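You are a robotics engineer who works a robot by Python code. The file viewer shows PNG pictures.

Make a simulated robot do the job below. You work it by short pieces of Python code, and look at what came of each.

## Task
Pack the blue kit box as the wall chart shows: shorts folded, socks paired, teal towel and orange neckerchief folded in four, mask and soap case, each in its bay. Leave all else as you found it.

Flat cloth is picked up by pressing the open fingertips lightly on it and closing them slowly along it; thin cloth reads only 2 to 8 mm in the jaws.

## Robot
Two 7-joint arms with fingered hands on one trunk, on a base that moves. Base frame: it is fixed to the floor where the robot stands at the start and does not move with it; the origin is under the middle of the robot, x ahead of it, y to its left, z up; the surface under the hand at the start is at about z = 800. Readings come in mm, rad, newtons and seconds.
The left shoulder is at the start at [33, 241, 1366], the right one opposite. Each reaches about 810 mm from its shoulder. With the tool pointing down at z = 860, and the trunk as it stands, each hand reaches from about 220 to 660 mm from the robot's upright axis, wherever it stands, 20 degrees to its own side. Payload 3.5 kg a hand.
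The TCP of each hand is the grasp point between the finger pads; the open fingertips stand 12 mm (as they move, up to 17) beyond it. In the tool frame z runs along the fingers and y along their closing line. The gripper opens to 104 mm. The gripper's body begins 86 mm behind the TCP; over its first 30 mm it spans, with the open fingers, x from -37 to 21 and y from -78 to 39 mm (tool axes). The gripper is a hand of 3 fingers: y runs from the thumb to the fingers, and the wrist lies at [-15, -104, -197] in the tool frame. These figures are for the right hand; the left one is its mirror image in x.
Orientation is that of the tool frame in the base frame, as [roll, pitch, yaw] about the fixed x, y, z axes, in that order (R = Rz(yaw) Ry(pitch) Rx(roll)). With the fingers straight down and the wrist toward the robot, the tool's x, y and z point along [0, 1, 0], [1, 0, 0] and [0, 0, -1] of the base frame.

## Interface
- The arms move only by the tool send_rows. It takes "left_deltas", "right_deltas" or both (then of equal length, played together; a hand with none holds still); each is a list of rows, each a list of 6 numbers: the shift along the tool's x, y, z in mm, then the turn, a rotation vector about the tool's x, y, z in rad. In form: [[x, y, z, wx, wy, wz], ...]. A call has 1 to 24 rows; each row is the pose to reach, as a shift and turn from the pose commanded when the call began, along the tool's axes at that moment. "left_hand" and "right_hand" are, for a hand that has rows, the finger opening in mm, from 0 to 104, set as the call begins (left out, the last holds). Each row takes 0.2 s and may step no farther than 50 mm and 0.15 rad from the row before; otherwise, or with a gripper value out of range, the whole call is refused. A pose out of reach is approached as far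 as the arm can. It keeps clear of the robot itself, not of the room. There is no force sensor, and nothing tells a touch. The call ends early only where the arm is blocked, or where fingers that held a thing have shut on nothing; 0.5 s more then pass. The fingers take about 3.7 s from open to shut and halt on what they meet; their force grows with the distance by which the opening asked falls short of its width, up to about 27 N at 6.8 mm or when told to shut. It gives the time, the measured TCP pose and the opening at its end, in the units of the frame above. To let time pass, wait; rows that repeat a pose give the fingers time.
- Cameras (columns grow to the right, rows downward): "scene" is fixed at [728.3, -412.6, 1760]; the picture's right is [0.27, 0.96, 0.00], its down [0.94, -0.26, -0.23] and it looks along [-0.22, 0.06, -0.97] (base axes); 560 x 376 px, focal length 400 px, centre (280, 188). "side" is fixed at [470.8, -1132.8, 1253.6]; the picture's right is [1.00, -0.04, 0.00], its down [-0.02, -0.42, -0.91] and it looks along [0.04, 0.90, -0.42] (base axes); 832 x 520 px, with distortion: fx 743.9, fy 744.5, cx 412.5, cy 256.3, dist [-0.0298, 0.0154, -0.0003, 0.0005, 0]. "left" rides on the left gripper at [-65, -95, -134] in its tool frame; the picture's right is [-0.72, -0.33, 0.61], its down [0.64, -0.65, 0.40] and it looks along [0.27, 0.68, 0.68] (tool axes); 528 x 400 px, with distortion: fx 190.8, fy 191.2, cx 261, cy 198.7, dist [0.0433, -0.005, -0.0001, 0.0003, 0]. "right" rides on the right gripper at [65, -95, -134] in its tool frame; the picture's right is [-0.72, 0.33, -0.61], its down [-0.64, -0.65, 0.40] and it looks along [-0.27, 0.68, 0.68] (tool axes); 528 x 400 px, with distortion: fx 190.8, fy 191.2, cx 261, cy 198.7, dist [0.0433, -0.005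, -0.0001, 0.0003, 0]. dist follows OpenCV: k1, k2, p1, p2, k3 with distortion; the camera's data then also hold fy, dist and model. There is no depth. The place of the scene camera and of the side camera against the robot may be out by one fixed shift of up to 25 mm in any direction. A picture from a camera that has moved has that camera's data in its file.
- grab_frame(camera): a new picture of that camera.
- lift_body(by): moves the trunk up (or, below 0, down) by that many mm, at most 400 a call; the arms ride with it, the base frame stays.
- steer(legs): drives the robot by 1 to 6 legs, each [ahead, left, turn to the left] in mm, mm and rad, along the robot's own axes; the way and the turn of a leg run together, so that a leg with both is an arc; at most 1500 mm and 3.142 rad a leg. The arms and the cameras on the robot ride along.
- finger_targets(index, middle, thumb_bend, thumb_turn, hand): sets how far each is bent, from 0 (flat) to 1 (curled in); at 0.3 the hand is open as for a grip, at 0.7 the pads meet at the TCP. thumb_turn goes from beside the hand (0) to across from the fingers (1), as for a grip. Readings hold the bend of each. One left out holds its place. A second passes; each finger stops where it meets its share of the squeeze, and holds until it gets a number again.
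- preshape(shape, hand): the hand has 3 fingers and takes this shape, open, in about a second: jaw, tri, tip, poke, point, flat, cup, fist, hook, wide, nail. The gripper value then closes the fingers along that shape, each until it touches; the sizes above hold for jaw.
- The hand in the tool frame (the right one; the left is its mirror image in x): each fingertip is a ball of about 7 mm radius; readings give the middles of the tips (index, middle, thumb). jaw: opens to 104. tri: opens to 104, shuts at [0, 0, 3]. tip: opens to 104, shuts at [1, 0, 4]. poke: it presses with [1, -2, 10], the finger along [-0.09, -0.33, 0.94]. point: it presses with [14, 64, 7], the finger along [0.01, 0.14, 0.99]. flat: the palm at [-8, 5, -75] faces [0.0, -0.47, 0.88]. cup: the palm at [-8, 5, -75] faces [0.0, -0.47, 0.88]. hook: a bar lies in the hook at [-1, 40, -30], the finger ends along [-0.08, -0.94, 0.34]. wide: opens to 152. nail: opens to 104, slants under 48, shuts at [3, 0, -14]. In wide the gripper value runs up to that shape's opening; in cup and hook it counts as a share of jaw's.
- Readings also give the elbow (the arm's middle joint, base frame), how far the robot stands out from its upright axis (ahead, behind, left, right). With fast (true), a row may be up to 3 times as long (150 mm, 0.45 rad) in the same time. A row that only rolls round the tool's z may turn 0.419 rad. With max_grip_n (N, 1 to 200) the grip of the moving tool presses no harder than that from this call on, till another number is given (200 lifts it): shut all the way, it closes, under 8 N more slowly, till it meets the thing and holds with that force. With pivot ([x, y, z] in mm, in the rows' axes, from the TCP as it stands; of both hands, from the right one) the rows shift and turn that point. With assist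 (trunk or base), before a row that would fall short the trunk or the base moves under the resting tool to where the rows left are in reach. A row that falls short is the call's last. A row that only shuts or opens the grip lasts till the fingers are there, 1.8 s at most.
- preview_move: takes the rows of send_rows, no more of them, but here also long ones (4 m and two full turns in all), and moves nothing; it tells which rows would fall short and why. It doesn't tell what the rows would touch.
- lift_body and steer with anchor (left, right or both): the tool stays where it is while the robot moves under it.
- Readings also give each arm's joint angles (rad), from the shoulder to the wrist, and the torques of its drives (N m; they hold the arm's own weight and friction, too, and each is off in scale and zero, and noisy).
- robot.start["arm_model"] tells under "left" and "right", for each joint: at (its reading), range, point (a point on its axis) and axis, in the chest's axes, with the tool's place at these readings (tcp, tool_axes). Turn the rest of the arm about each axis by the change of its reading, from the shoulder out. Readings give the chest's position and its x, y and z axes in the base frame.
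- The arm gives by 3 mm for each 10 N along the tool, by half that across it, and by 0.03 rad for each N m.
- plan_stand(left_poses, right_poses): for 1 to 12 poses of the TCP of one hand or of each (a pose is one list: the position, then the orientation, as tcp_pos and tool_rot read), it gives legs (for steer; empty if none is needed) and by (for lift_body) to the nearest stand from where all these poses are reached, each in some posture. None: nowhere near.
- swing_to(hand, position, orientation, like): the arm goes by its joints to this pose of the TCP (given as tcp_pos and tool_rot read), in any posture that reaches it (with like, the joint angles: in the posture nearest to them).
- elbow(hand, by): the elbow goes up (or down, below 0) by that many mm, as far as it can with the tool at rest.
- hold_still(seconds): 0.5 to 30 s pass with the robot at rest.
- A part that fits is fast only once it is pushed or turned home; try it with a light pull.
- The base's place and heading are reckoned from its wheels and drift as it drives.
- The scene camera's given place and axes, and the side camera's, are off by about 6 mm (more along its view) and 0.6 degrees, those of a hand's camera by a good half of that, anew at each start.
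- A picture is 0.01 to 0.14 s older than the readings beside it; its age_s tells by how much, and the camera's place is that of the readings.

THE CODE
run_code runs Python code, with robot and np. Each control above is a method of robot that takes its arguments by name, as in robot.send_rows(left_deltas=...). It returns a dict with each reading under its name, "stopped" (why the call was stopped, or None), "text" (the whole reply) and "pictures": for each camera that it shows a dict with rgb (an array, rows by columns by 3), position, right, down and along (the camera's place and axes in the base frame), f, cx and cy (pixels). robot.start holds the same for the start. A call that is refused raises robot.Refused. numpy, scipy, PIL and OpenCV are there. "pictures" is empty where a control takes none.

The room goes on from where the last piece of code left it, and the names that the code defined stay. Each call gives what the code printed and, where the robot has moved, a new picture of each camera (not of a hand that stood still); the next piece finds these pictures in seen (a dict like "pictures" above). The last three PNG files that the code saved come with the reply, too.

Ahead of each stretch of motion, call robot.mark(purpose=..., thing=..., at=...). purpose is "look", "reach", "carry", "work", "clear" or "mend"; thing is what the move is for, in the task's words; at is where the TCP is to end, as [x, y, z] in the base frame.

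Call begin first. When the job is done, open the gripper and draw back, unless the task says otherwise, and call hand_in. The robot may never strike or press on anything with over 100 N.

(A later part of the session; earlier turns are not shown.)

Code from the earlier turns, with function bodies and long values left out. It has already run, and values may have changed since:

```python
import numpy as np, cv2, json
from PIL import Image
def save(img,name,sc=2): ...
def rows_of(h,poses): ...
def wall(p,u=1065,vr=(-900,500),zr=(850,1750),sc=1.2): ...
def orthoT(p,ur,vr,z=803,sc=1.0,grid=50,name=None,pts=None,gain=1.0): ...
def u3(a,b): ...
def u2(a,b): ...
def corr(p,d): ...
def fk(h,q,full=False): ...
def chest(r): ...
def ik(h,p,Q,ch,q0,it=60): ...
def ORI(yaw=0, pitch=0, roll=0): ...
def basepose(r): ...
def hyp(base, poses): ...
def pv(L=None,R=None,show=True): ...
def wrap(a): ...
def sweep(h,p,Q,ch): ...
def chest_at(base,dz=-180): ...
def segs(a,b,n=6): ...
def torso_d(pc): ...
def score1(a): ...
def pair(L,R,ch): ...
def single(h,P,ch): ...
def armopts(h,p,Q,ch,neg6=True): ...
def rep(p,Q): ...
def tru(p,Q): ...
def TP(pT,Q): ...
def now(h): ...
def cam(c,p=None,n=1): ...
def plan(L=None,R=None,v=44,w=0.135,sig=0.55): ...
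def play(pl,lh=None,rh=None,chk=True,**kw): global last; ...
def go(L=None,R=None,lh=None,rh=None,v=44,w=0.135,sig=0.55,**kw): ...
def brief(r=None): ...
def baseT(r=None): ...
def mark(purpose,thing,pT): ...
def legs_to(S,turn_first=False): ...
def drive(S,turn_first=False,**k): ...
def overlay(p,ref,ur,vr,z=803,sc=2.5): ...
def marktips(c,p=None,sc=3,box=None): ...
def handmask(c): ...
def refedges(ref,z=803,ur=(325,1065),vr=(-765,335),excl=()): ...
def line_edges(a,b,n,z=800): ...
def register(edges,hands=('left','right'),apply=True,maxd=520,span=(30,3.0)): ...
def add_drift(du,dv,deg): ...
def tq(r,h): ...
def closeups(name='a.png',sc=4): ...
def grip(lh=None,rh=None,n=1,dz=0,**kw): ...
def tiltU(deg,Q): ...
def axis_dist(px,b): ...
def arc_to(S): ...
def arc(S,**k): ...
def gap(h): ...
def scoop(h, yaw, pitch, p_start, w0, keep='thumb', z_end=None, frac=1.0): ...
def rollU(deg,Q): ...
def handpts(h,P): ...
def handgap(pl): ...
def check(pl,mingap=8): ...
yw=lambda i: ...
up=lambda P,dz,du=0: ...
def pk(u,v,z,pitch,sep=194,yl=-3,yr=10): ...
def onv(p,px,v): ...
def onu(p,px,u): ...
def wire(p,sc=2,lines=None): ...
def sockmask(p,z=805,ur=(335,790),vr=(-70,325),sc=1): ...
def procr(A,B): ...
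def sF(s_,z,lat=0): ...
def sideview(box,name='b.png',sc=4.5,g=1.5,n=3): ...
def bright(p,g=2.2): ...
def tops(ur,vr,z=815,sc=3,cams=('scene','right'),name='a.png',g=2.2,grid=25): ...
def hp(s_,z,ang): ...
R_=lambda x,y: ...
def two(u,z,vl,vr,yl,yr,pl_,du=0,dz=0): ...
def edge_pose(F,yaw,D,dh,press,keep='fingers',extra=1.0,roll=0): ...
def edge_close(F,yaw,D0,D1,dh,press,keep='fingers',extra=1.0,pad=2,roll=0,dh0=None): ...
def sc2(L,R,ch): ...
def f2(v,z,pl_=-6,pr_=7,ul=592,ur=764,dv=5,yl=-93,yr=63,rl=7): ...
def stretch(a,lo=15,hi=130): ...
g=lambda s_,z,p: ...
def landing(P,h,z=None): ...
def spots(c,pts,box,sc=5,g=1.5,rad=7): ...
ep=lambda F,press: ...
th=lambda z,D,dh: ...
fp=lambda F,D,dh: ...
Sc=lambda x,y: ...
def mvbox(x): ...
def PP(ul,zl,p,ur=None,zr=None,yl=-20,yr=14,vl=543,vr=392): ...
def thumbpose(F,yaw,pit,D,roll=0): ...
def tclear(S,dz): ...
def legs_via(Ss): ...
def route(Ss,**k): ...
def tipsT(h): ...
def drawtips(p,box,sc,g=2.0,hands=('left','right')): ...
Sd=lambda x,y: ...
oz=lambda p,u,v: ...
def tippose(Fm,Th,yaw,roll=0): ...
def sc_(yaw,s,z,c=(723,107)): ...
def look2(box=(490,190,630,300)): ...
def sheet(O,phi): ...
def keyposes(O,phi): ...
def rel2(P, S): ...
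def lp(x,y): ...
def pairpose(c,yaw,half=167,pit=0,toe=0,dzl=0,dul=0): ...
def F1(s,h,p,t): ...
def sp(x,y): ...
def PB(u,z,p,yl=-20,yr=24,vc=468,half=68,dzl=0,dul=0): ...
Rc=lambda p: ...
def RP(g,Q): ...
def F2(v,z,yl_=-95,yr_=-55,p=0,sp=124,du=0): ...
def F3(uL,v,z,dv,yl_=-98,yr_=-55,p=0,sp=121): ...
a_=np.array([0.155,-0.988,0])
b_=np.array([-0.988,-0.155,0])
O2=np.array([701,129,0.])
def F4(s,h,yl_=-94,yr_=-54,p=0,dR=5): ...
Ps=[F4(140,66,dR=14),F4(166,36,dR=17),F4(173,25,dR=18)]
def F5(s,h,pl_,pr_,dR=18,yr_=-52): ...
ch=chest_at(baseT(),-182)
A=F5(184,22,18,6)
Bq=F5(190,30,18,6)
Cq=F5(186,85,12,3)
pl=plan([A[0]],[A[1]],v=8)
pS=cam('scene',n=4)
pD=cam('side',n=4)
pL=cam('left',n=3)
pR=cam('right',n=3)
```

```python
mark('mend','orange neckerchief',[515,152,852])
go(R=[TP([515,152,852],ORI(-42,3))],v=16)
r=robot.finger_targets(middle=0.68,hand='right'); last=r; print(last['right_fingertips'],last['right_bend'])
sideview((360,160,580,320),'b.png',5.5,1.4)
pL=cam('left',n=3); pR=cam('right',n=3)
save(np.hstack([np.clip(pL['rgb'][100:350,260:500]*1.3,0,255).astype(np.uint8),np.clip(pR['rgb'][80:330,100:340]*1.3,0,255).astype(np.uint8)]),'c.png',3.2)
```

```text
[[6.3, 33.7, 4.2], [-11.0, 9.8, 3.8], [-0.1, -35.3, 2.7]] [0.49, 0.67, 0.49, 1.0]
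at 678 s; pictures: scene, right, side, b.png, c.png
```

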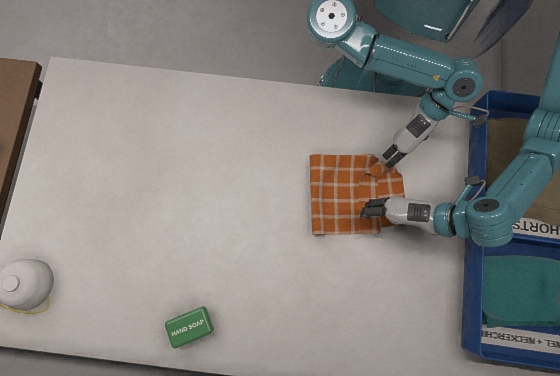

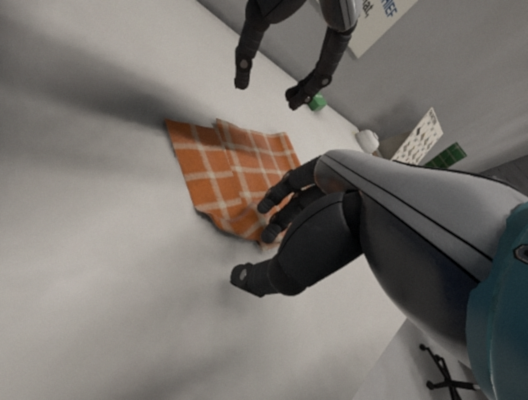

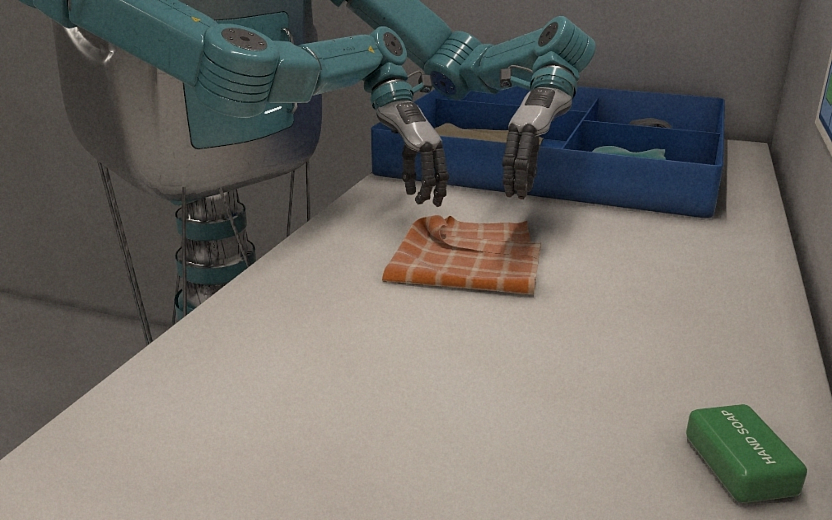

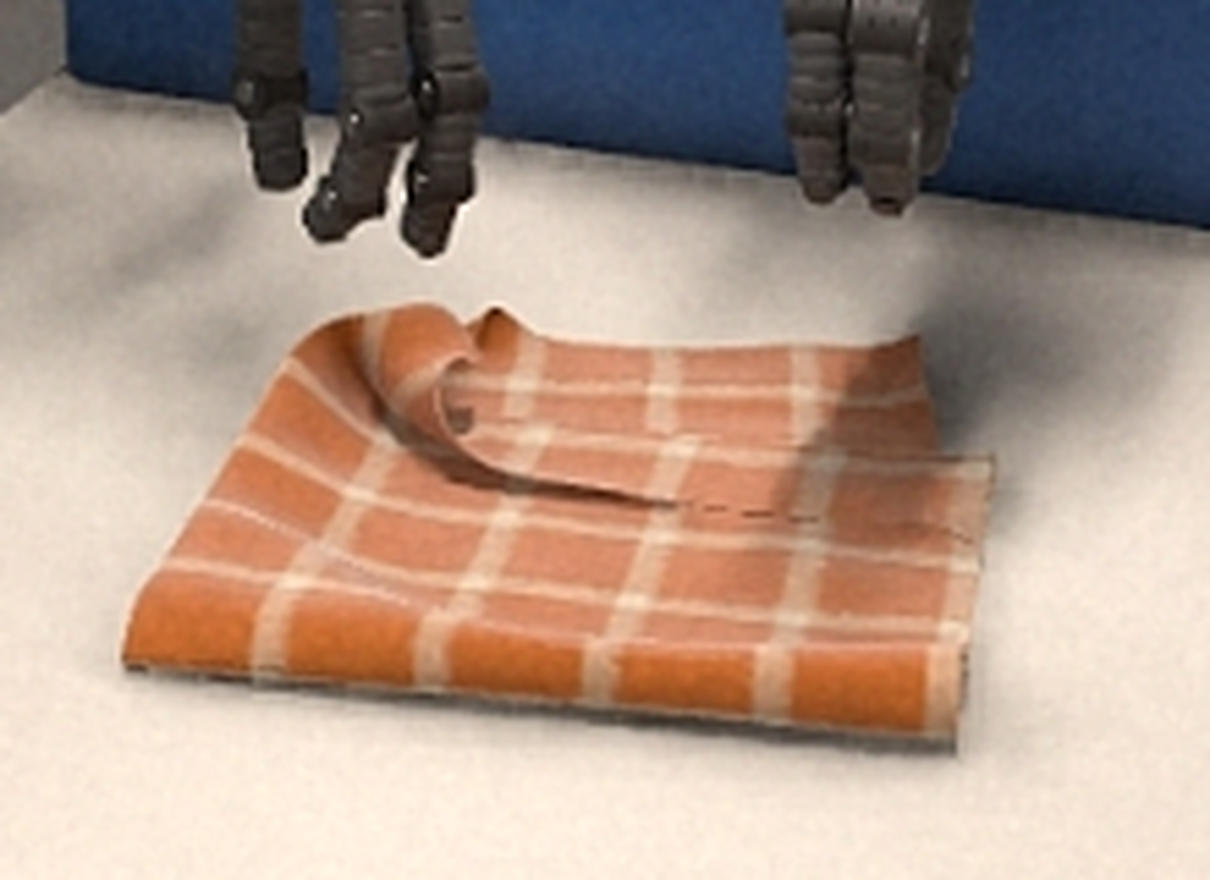

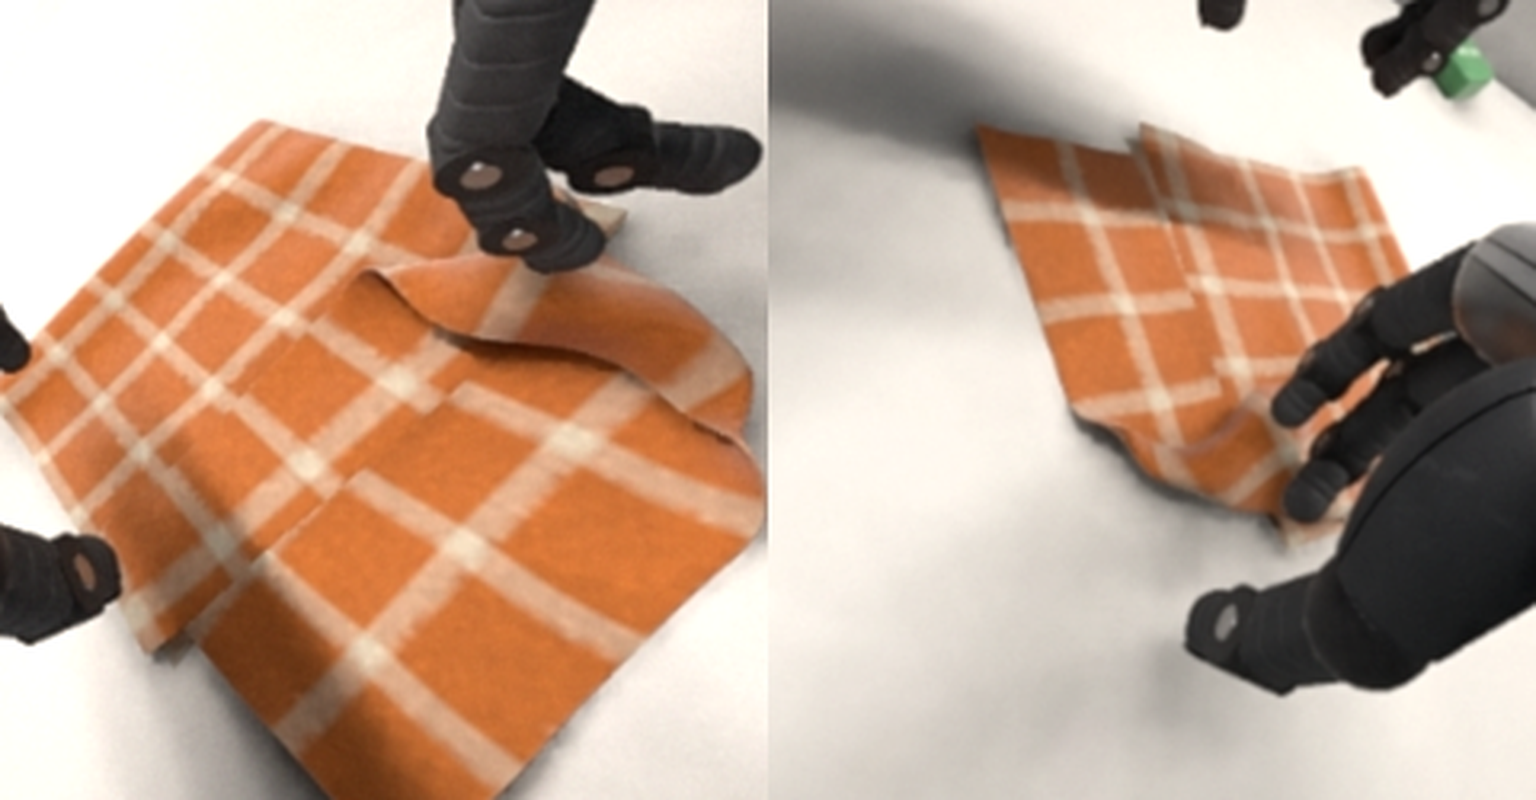

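```python
tops((480,760),(-80,230),808,2.6,('scene','left'),'a.png',1.4,20)
tops((480,760),(-80,230),808,2.6,('right',),'b.png',1.4,20)
```

```text
at 678 s; pictures: a.png, b.png
```

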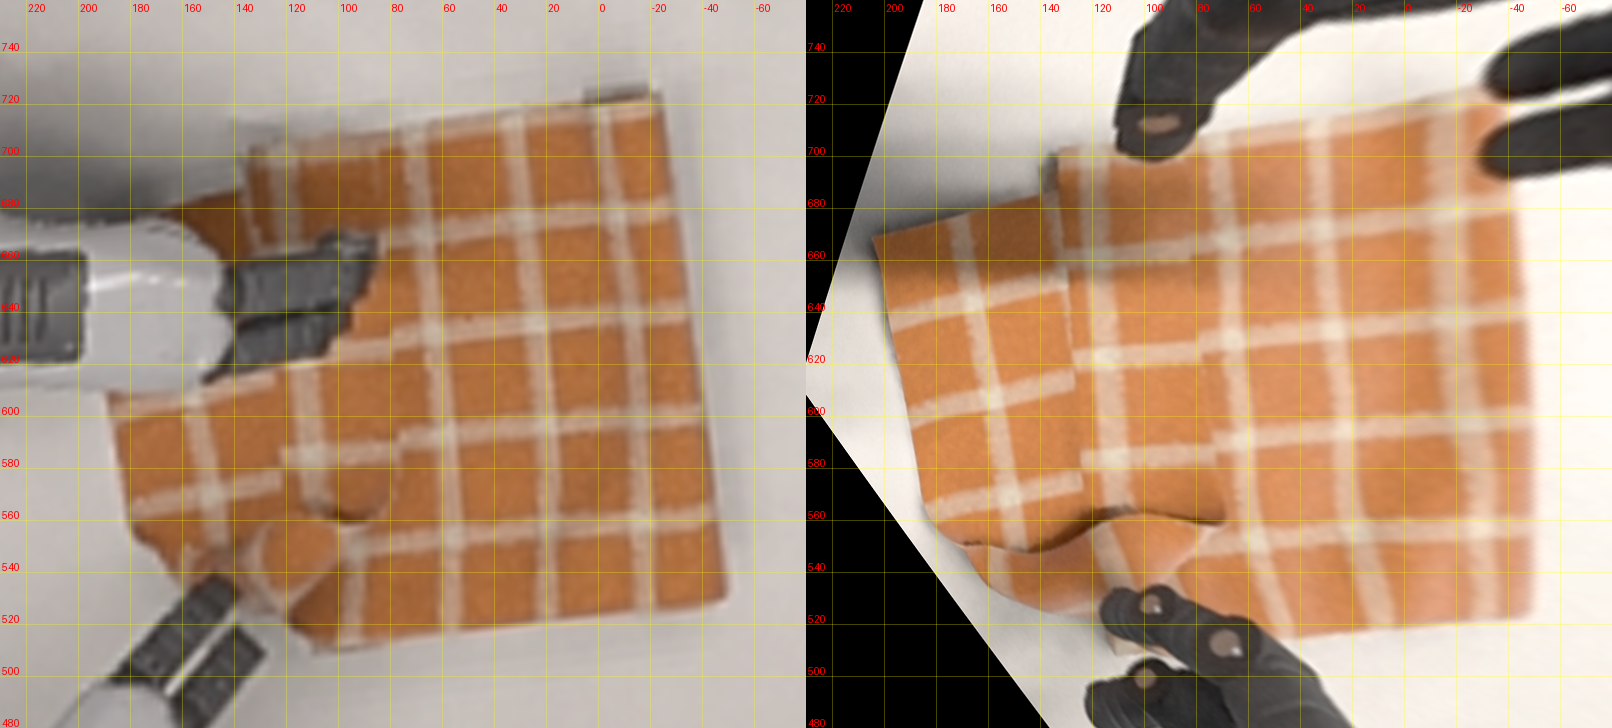

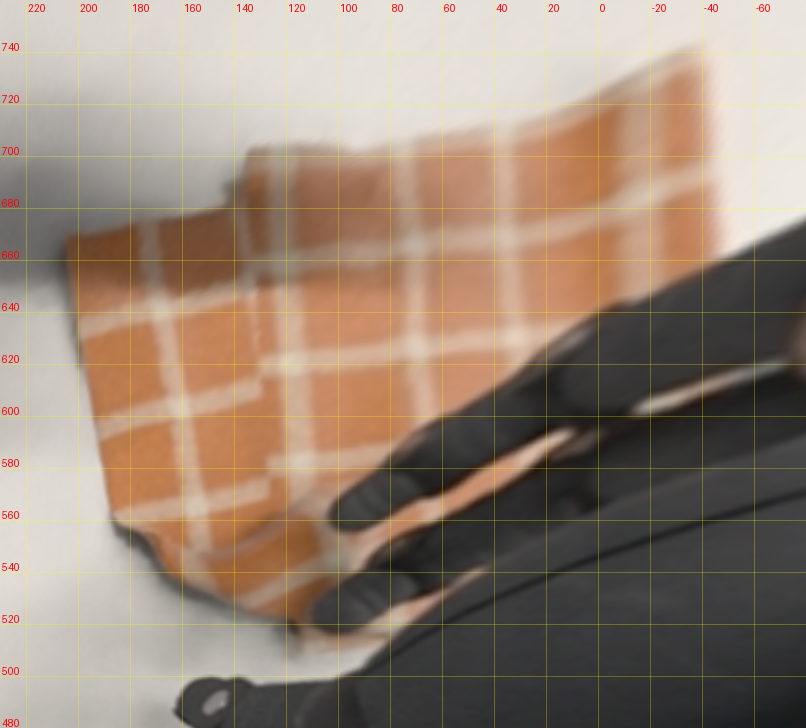

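```python
mark('mend','orange neckerchief',[543,156,815])
G=TP([543,156,815],ORI(-25,0))
Lh=TP([695,175,935],ORI(-100,5))
pl=plan([Lh],[up(G,32)],v=20); print(handgap(pl).round())
play(pl,None,50); brief(); print(gap('right'))
t=landing(G,'right'); print(t.round(1)); t[:,2]=805
save(np.hstack([spots('right',t,(150,130,350,330),4,1.3),spots('left',t,(300,100,500,300),4,1.3)]),'a.png',1)
save(spots('side',t,(380,180,540,290),6,1.4),'b.png',1)
```

```text
[82. 78. 76. 76. 77. 78.]
t 679.3 stopped None
  left T [695.4 175.3 935.2] w 53.4 err [0.4 0.3 0.2] 0.003 tipz [927.4 927.  922.4] q [ 1.03  0.55 -0.46  1.31  1.39 -1.56 -0.94] elbow [ 512.  442. 1035.]
  right T [543.7 155.7 847.1] w 48.6 err [ 0.7 -0.3  0.1] 0.002 tipz [836.1 836.1 836.9] q [ 1.29 -0.19 -1.63  1.47  0.51 -1.63  1.68] elbow [ 331.  -70. 1061.]
  base [ 89.6 209.5 -23.9] chest z 1186.5
[51.7 52.1 65.4 65.2]
[[574.7 148.1 810.9]
 [567.4 132.8 810.9]
 [512.9 170.3 811.9]]
at 679 s; pictures: scene, right, left, side, a.png, b.png
```

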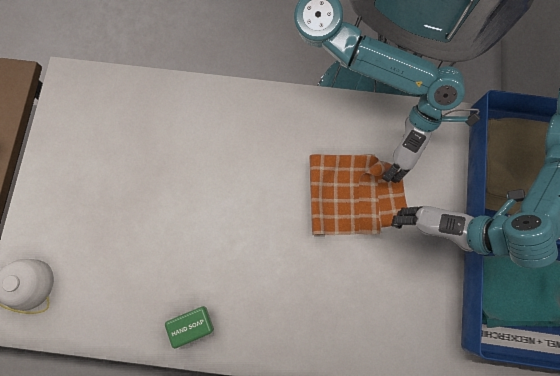

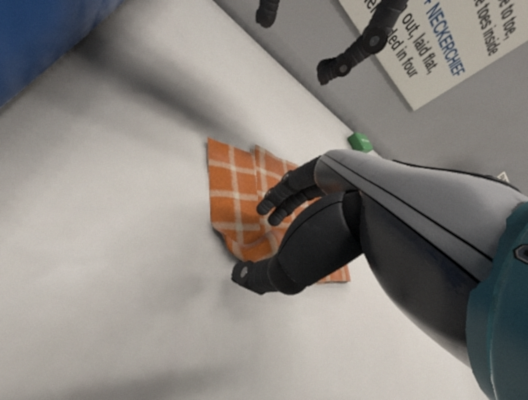

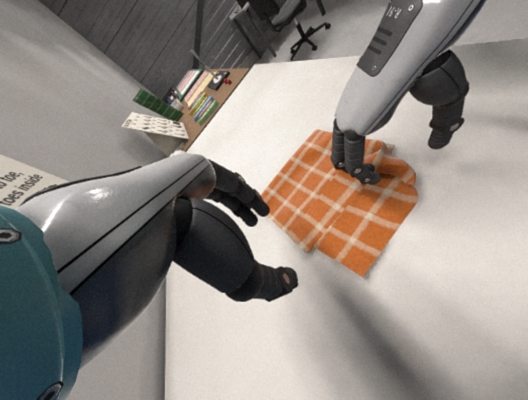

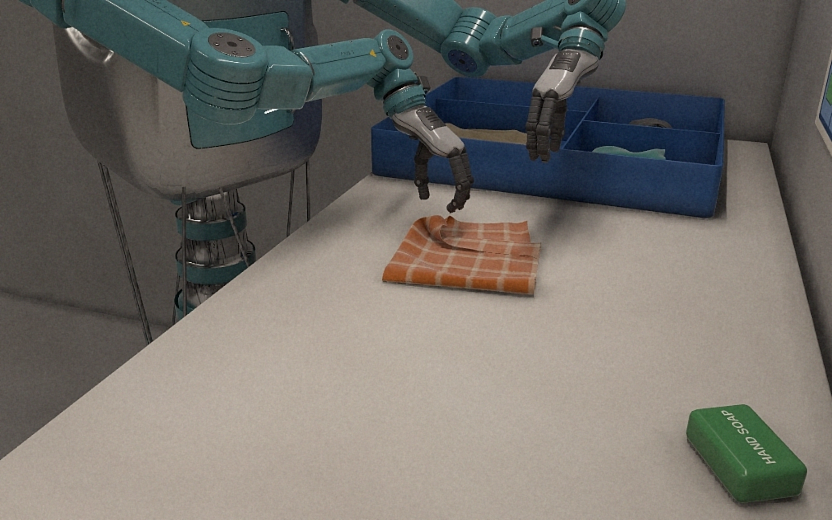

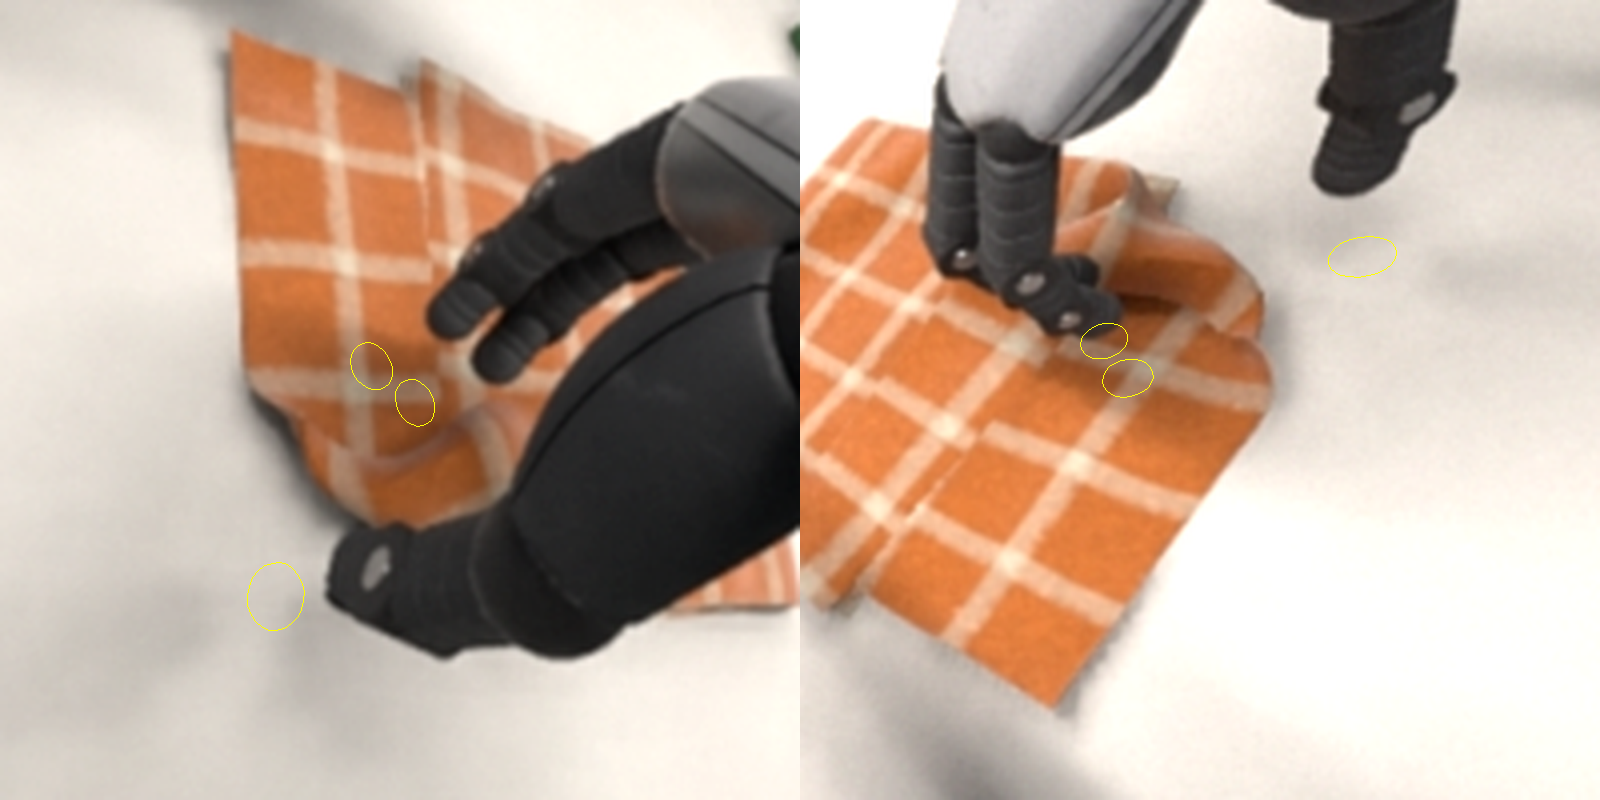

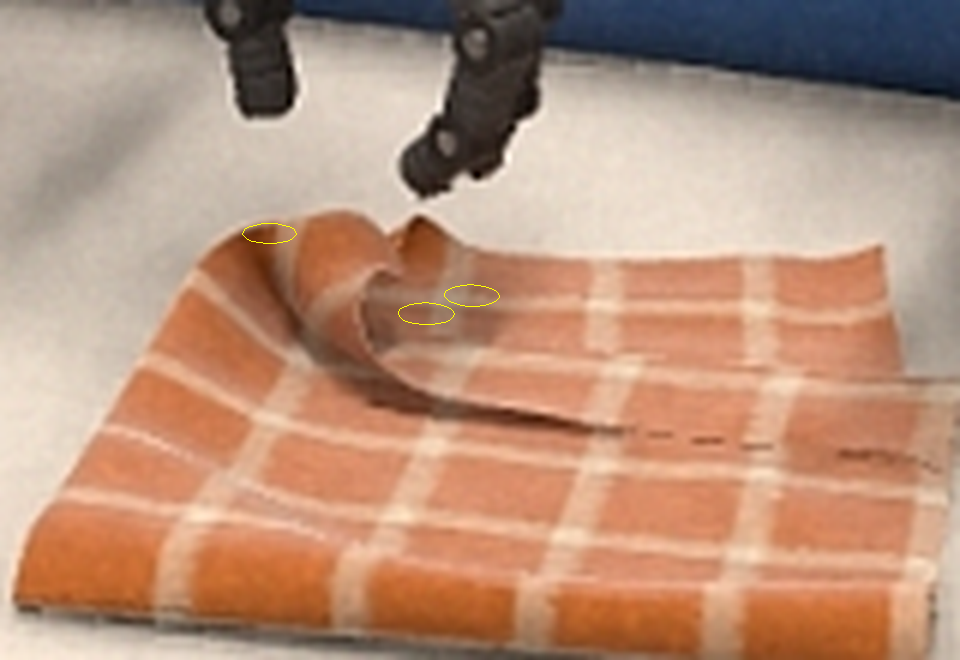

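```python
G=TP([541,153,815.5],ORI(-25,0))
go(R=[G],v=14); grip(rh=0,n=9); print(gap('right'))
go(R=[TP([541,135,865],ORI(-25,0))],v=14); print(gap('right'))
save(np.hstack([np.clip(cam('left',n=2)['rgb'][100:330,260:490]*1.3,0,255).astype(np.uint8),np.clip(cam('right',n=2)['rgb'][120:350,130:360]*1.3,0,255).astype(np.uint8)]),'a.png',3.4)
sideview((360,150,580,320),'b.png',5,1.4)
```

```text
[-5.9 -0.3  6.5  7. ]
[-6.6 -0.3  5.8  7. ]
at 688 s; pictures: scene, right, side, a.png, b.png
```

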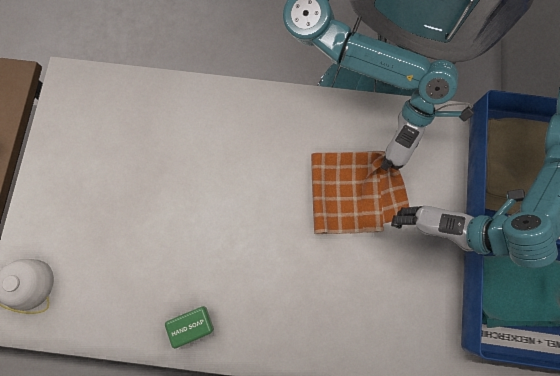

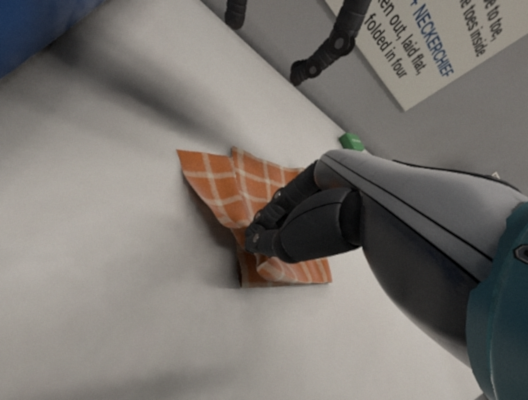

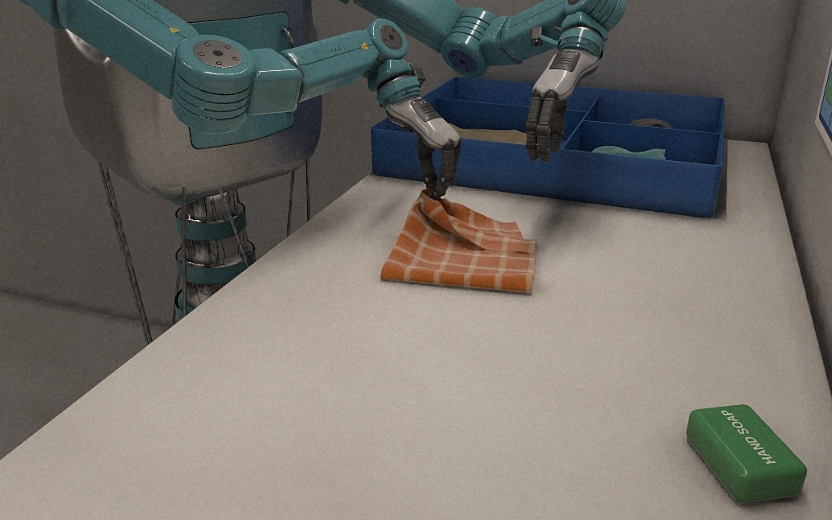

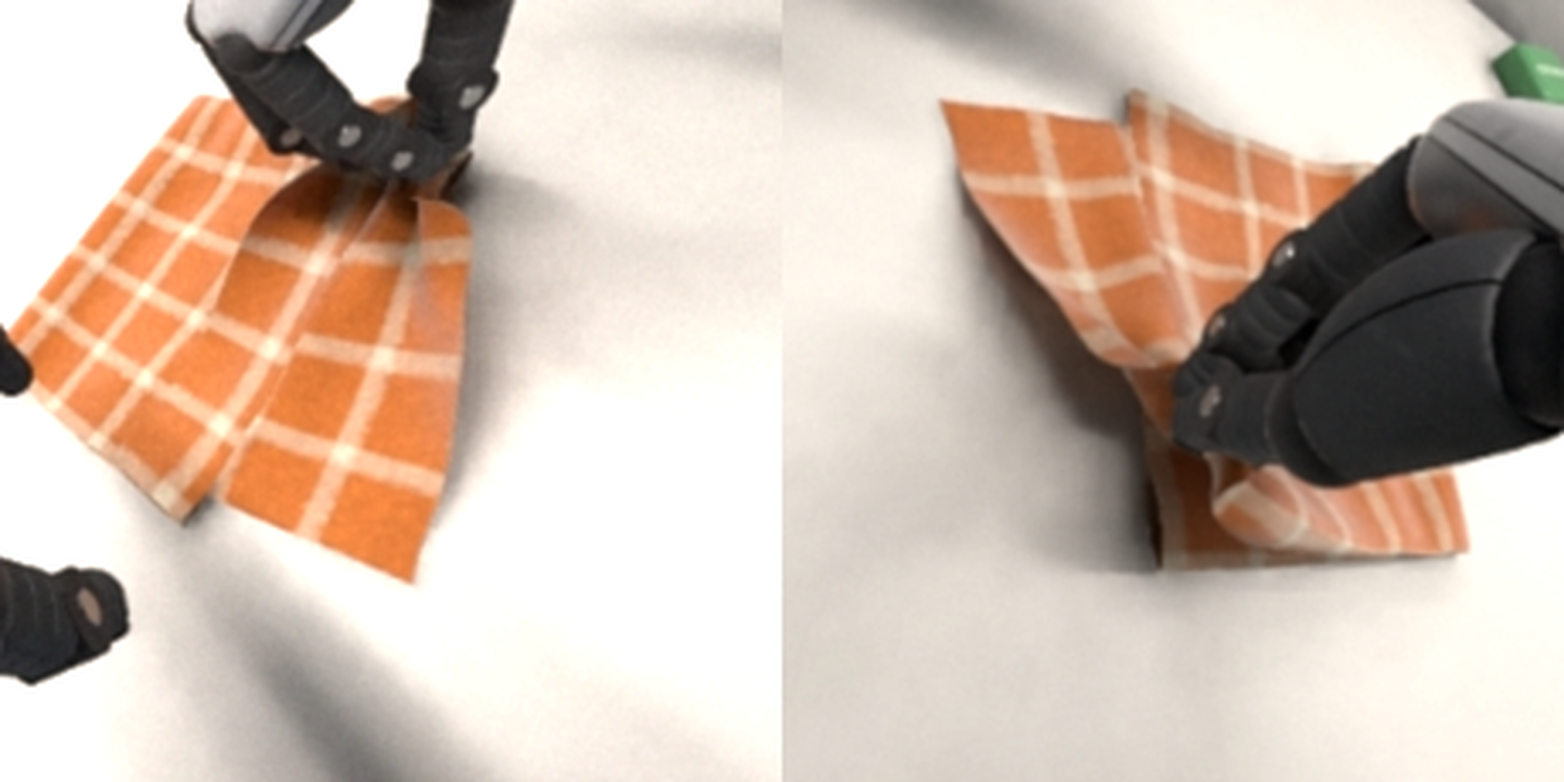

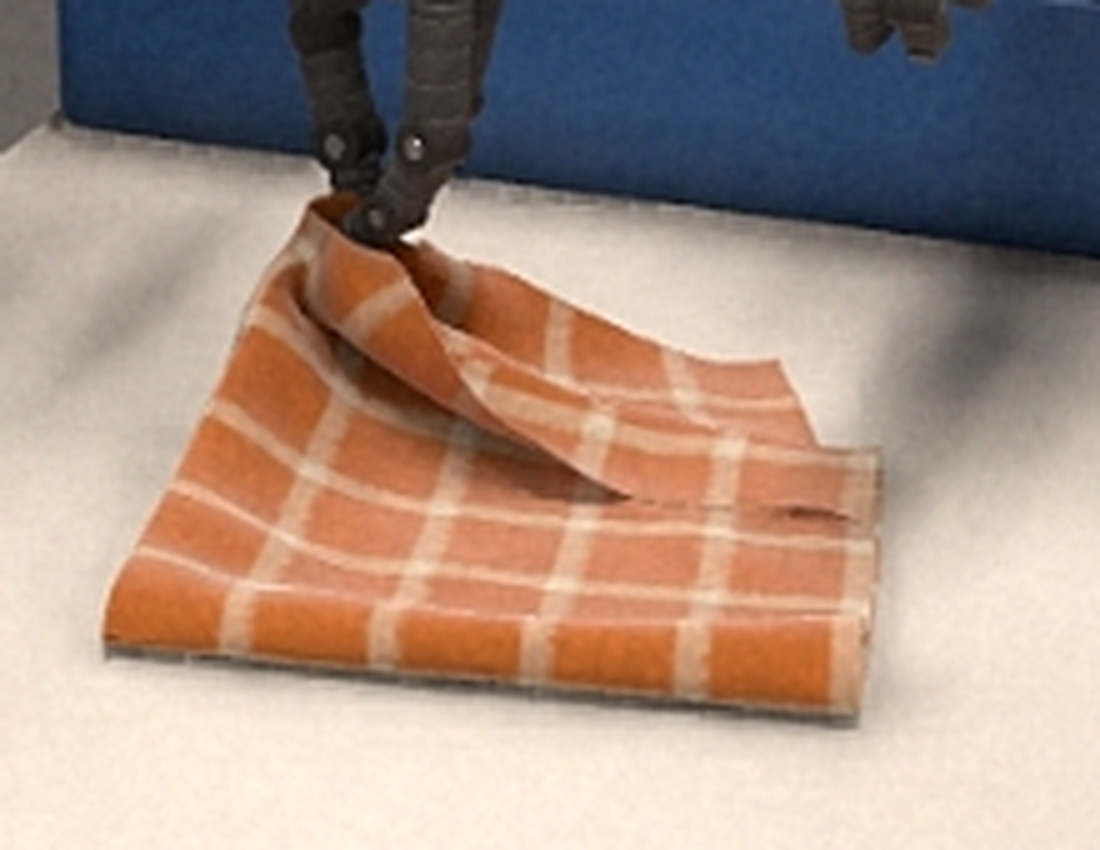

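```python
mark('mend','orange neckerchief',[580,-235,828])
go(R=[TP([552,70,940],ORI(-25,5)),TP([565,-25,990],ORI(-25,10)),TP([572,-110,975],ORI(-25,10))],v=22); print(gap('right')); brief()
pS=cam('scene',n=3)
Image.fromarray(np.array(orthoT(pS,(470,790),(-200,220),805,2.5,20,gain=1.3))).save('a.png')
sideview((330,100,600,340),'b.png',4,1.4)
```

```text
[-6.6 -0.3  5.8  7. ]
t 691.2 stopped None
  left T [695.3 175.  935.2] w 53.4 err [0.3 0.  0.2] 0.003 tipz [927.4 927.  922.4] q [ 1.03  0.55 -0.46  1.31  1.39 -1.56 -0.94] elbow [ 511.  442. 1035.]
  right T [ 571.9 -109.5  975.1] w 0.0 err [-0.1  0.5  0.1] 0.002 tipz [964.8 963.2 962.9] q [ 1.49  0.53 -1.4   1.88  0.6  -1.48  1.34] elbow [ 249. -268. 1127.]
  base [ 89.6 209.5 -23.9] chest z 1186.5
at 692 s; pictures: scene, right, side, a.png, b.png
```

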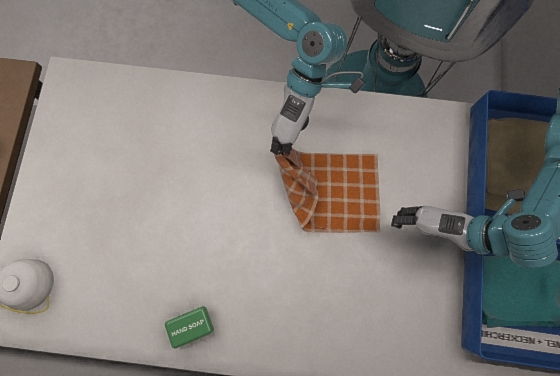

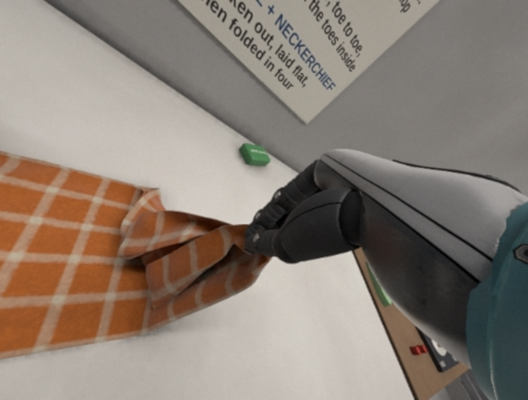

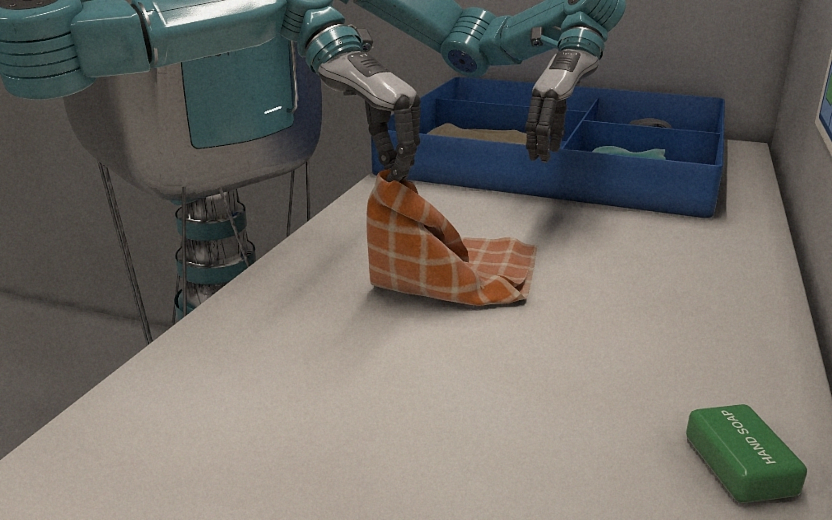

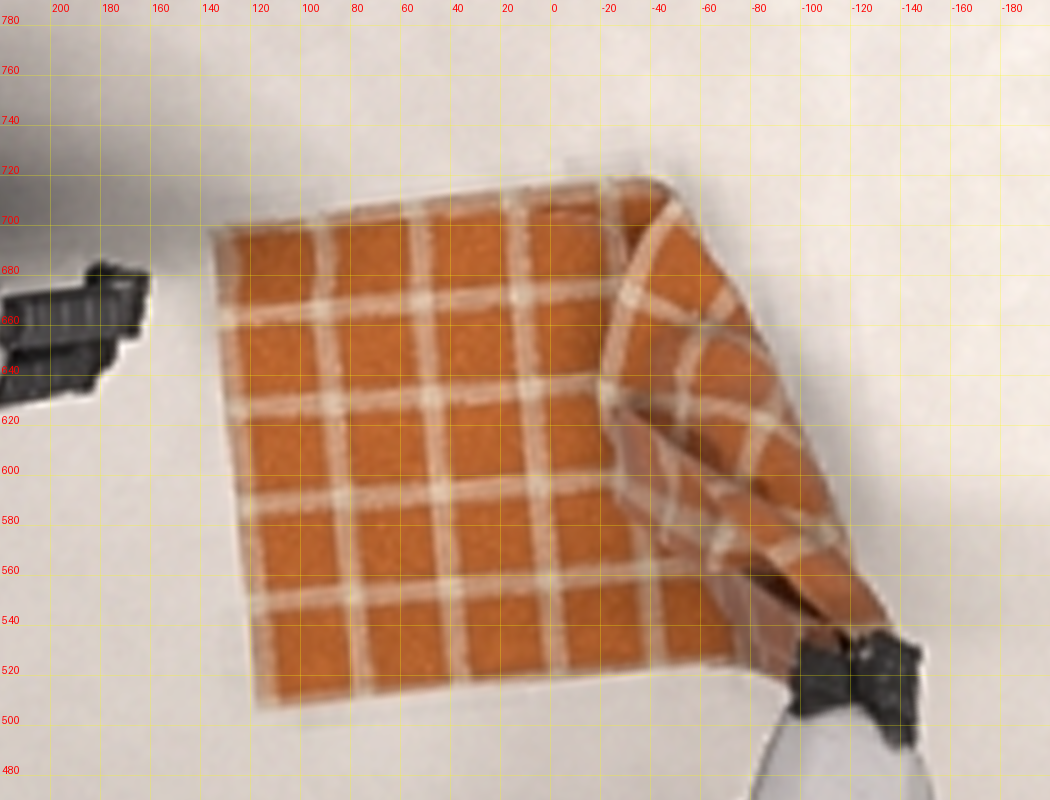

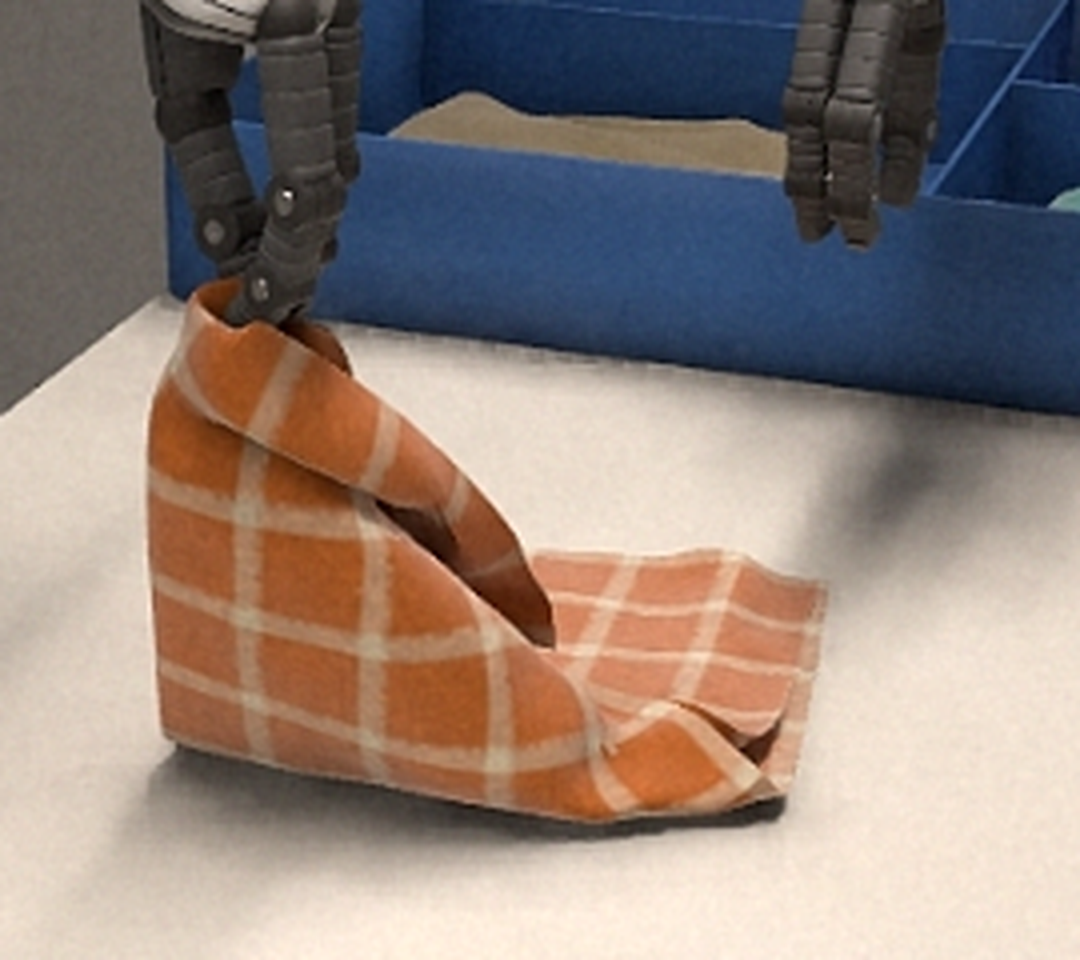

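```python
go(R=[TP([572,-165,915],ORI(-25,8)),TP([570,-215,850],ORI(-25,4))],v=24)
go(R=[TP([570,-218,858],ORI(-25,4)),TP([568,-222,880],ORI(-25,4))],rh=54,v=[1.2,8]); brief(); print(gap('right'))
pS=cam('scene',n=3)
Image.fromarray(np.array(orthoT(pS,(470,790),(-290,220),805,2.2,20,gain=1.3))).save('a.png')
sideview((330,180,600,400),'b.png',4,1.4)
```

```text
t 698.1 stopped None
  left T [695.3 175.  935.3] w 53.4 err [0.3 0.  0.3] 0.003 tipz [927.5 927.1 922.5] q [ 1.02  0.54 -0.46  1.31  1.39 -1.56 -0.94] elbow [ 511.  442. 1036.]
  right T [ 568.3 -221.6  880.4] w 53.4 err [0.3 0.4 0.4] 0.005 tipz [871.7 872.  867.4] q [ 1.35  0.7  -1.43  1.64  0.65 -1.11  1.12] elbow [ 199. -295. 1100.]
  base [ 89.6 209.5 -23.9] chest z 1186.9
[54.8 55.3 68.6 68.5]
at 698 s; pictures: scene, right, side, a.png, b.png
```

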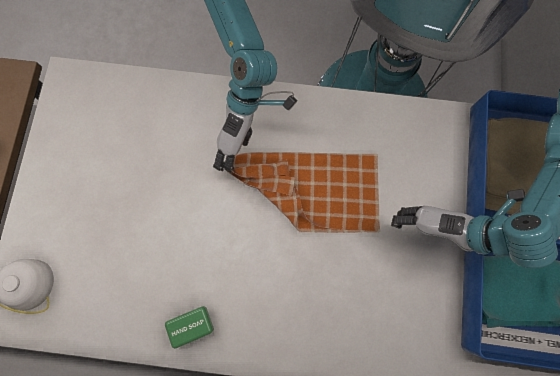

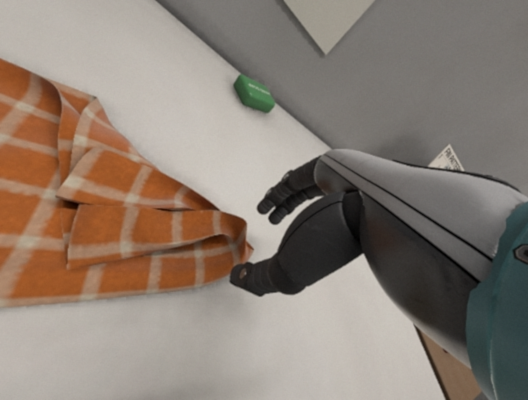

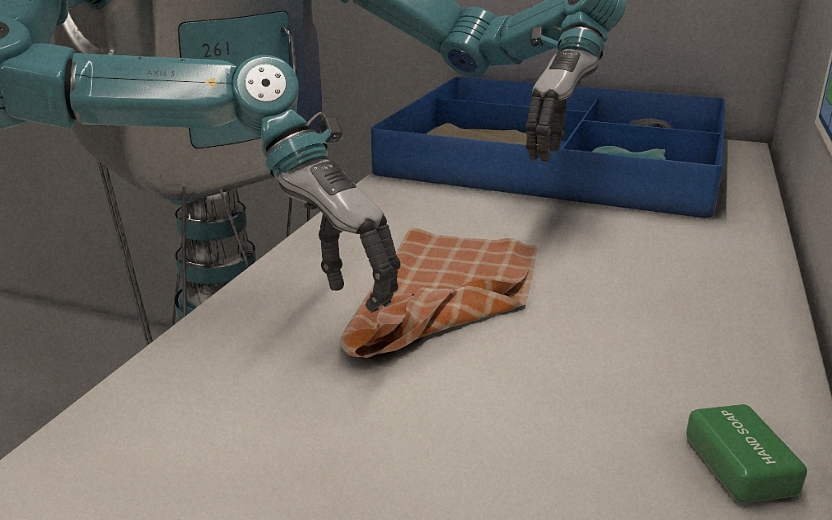

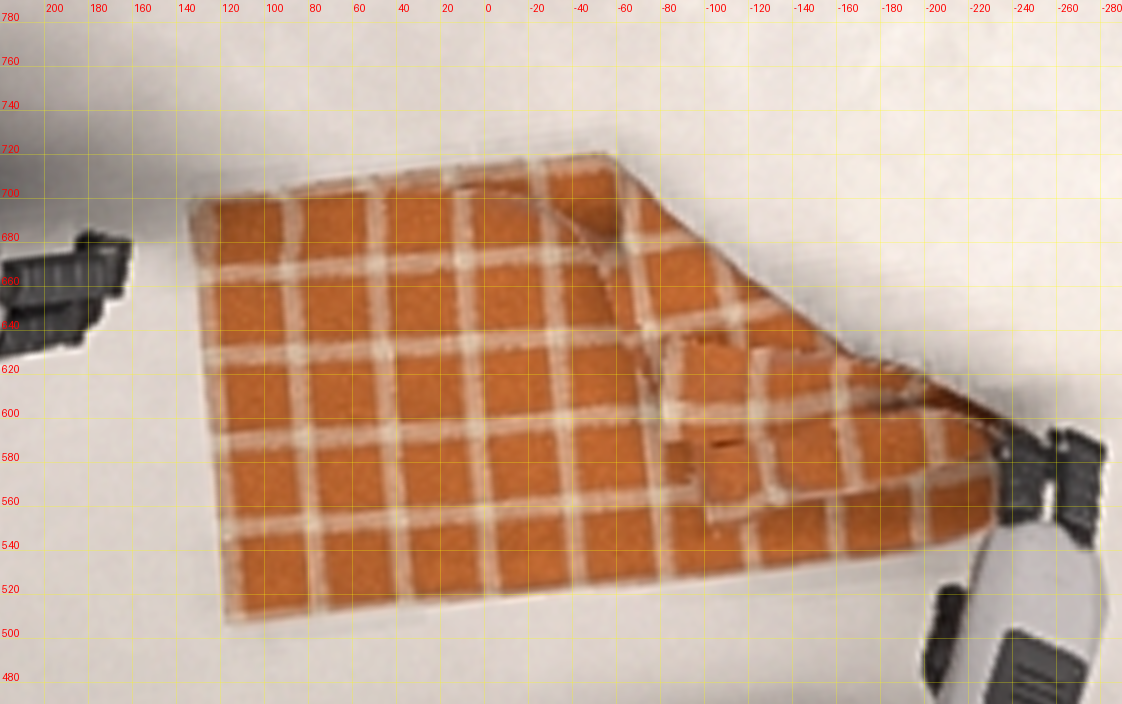

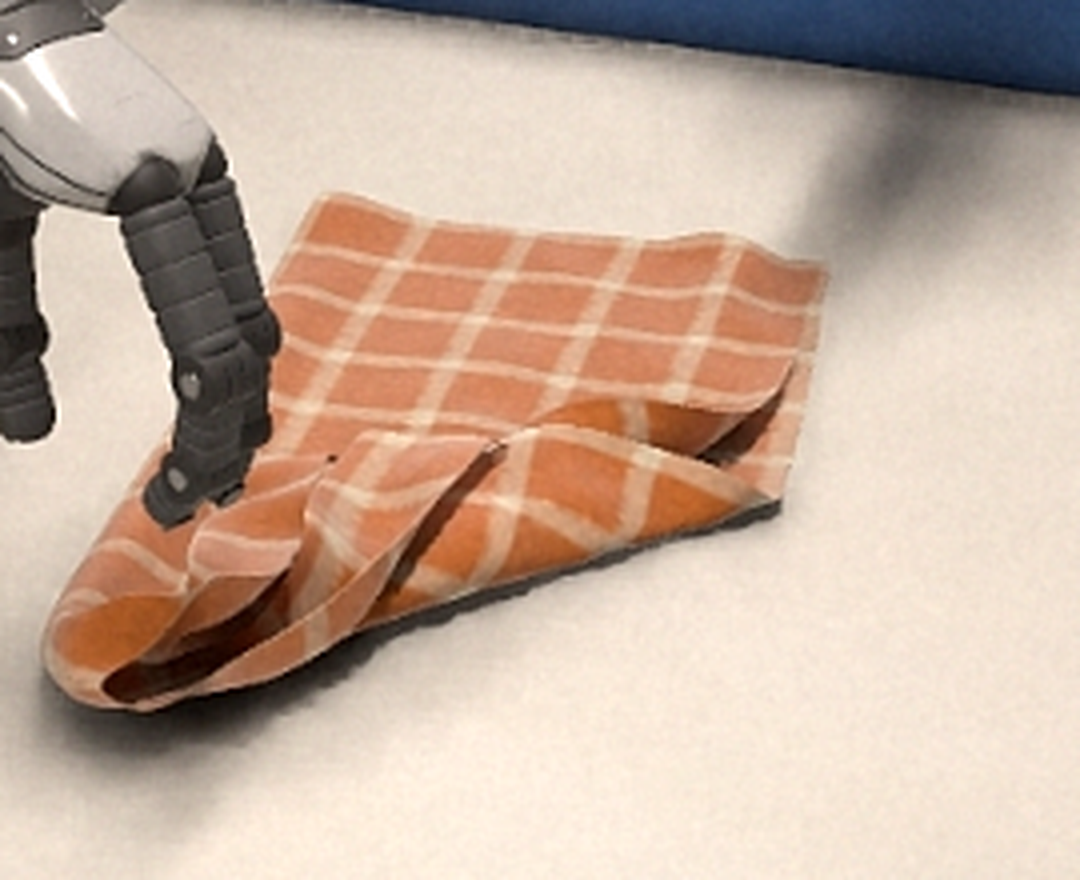

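```python
FL=np.array([674,91,813.0]); FR=np.array([538,78,813.0])
for yl_,yr_ in((-100,-72),(-103,-68),(-106,-64)):
    L=edge_pose(FL,yl_,66,3,4.3,'fingers',1); R=edge_pose(FR,yr_,66,3,4.3,'fingers',1)
    L9=edge_pose(FL,yl_,17,2,4.3,'fingers',1); R9=edge_pose(FR,yr_,17,2,4.3,'fingers',1)
    res=[]
    for hd in(-30,-24,-18):
        for u in(90,110,128):
            for v in(210,240,270,300):
                ch=chest_at((u,v,hd),-182); s=[sc2(L,R,ch),sc2(L9,R9,ch)]
                m=min(min(x[1:3]) if len(x)>2 else -99 for x in s); res.append((m,(u,v,hd),tclear((u,v,hd),-182)))
    res.sort(key=lambda x:-x[0]); print(yl_,yr_,handgap({'left':[L,L9],'right':[R,R9]}).round(),res[:4])
for S in((138,325,4),(138,325,8)):
    ch=chest_at(S,-182)
    print(S,[sc2(*PB(u,z,p,-15,20),ch)[:4] for u,z,p in((720,1190,35),(820,1080,35),(925,995,38),(925,995,30),(830,930,20),(752,850,5),(752,850,-8))])
```

```text
-100 -72 [37. 29.] [(55, (128, 300, -24), (84, 69)), (54, (110, 300, -24), (99, 86)), (54, (110, 270, -18), (97, 93)), (53, (128, 300, -18), (82, 65))]
-103 -68 [55. 46.] [(59, (128, 300, -24), (84, 69)), (58, (110, 300, -24), (99, 86)), (56, (128, 300, -18), (82, 65)), (54, (110, 270, -18), (97, 93))]
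-106 -64 [73. 62.] [(63, (128, 300, -24), (84, 69)), (62, (110, 300, -24), (99, 86)), (58, (128, 270, -18), (82, 78)), (50, (128, 300, -30), (86, 73))]
(138, 325, 4) [(55, 96, 108, 55), (55, 153, 104, 55), (35, 104, 35, 57), (4, 75, 4, 52), (43, 140, 90, 43), (26, 144, 89, 26), (8, 133, 74, 8)]
(138, 325, 8) [(55, 110, 117, 55), (55, 144, 116, 55), (55, 55, 88, 57), (25, 25, 57, 52), (43, 129, 104, 43), (26, 134, 102, 26), (8, 121, 90, 8)]
at 698 s; pictures: none, as the robot has not moved
```

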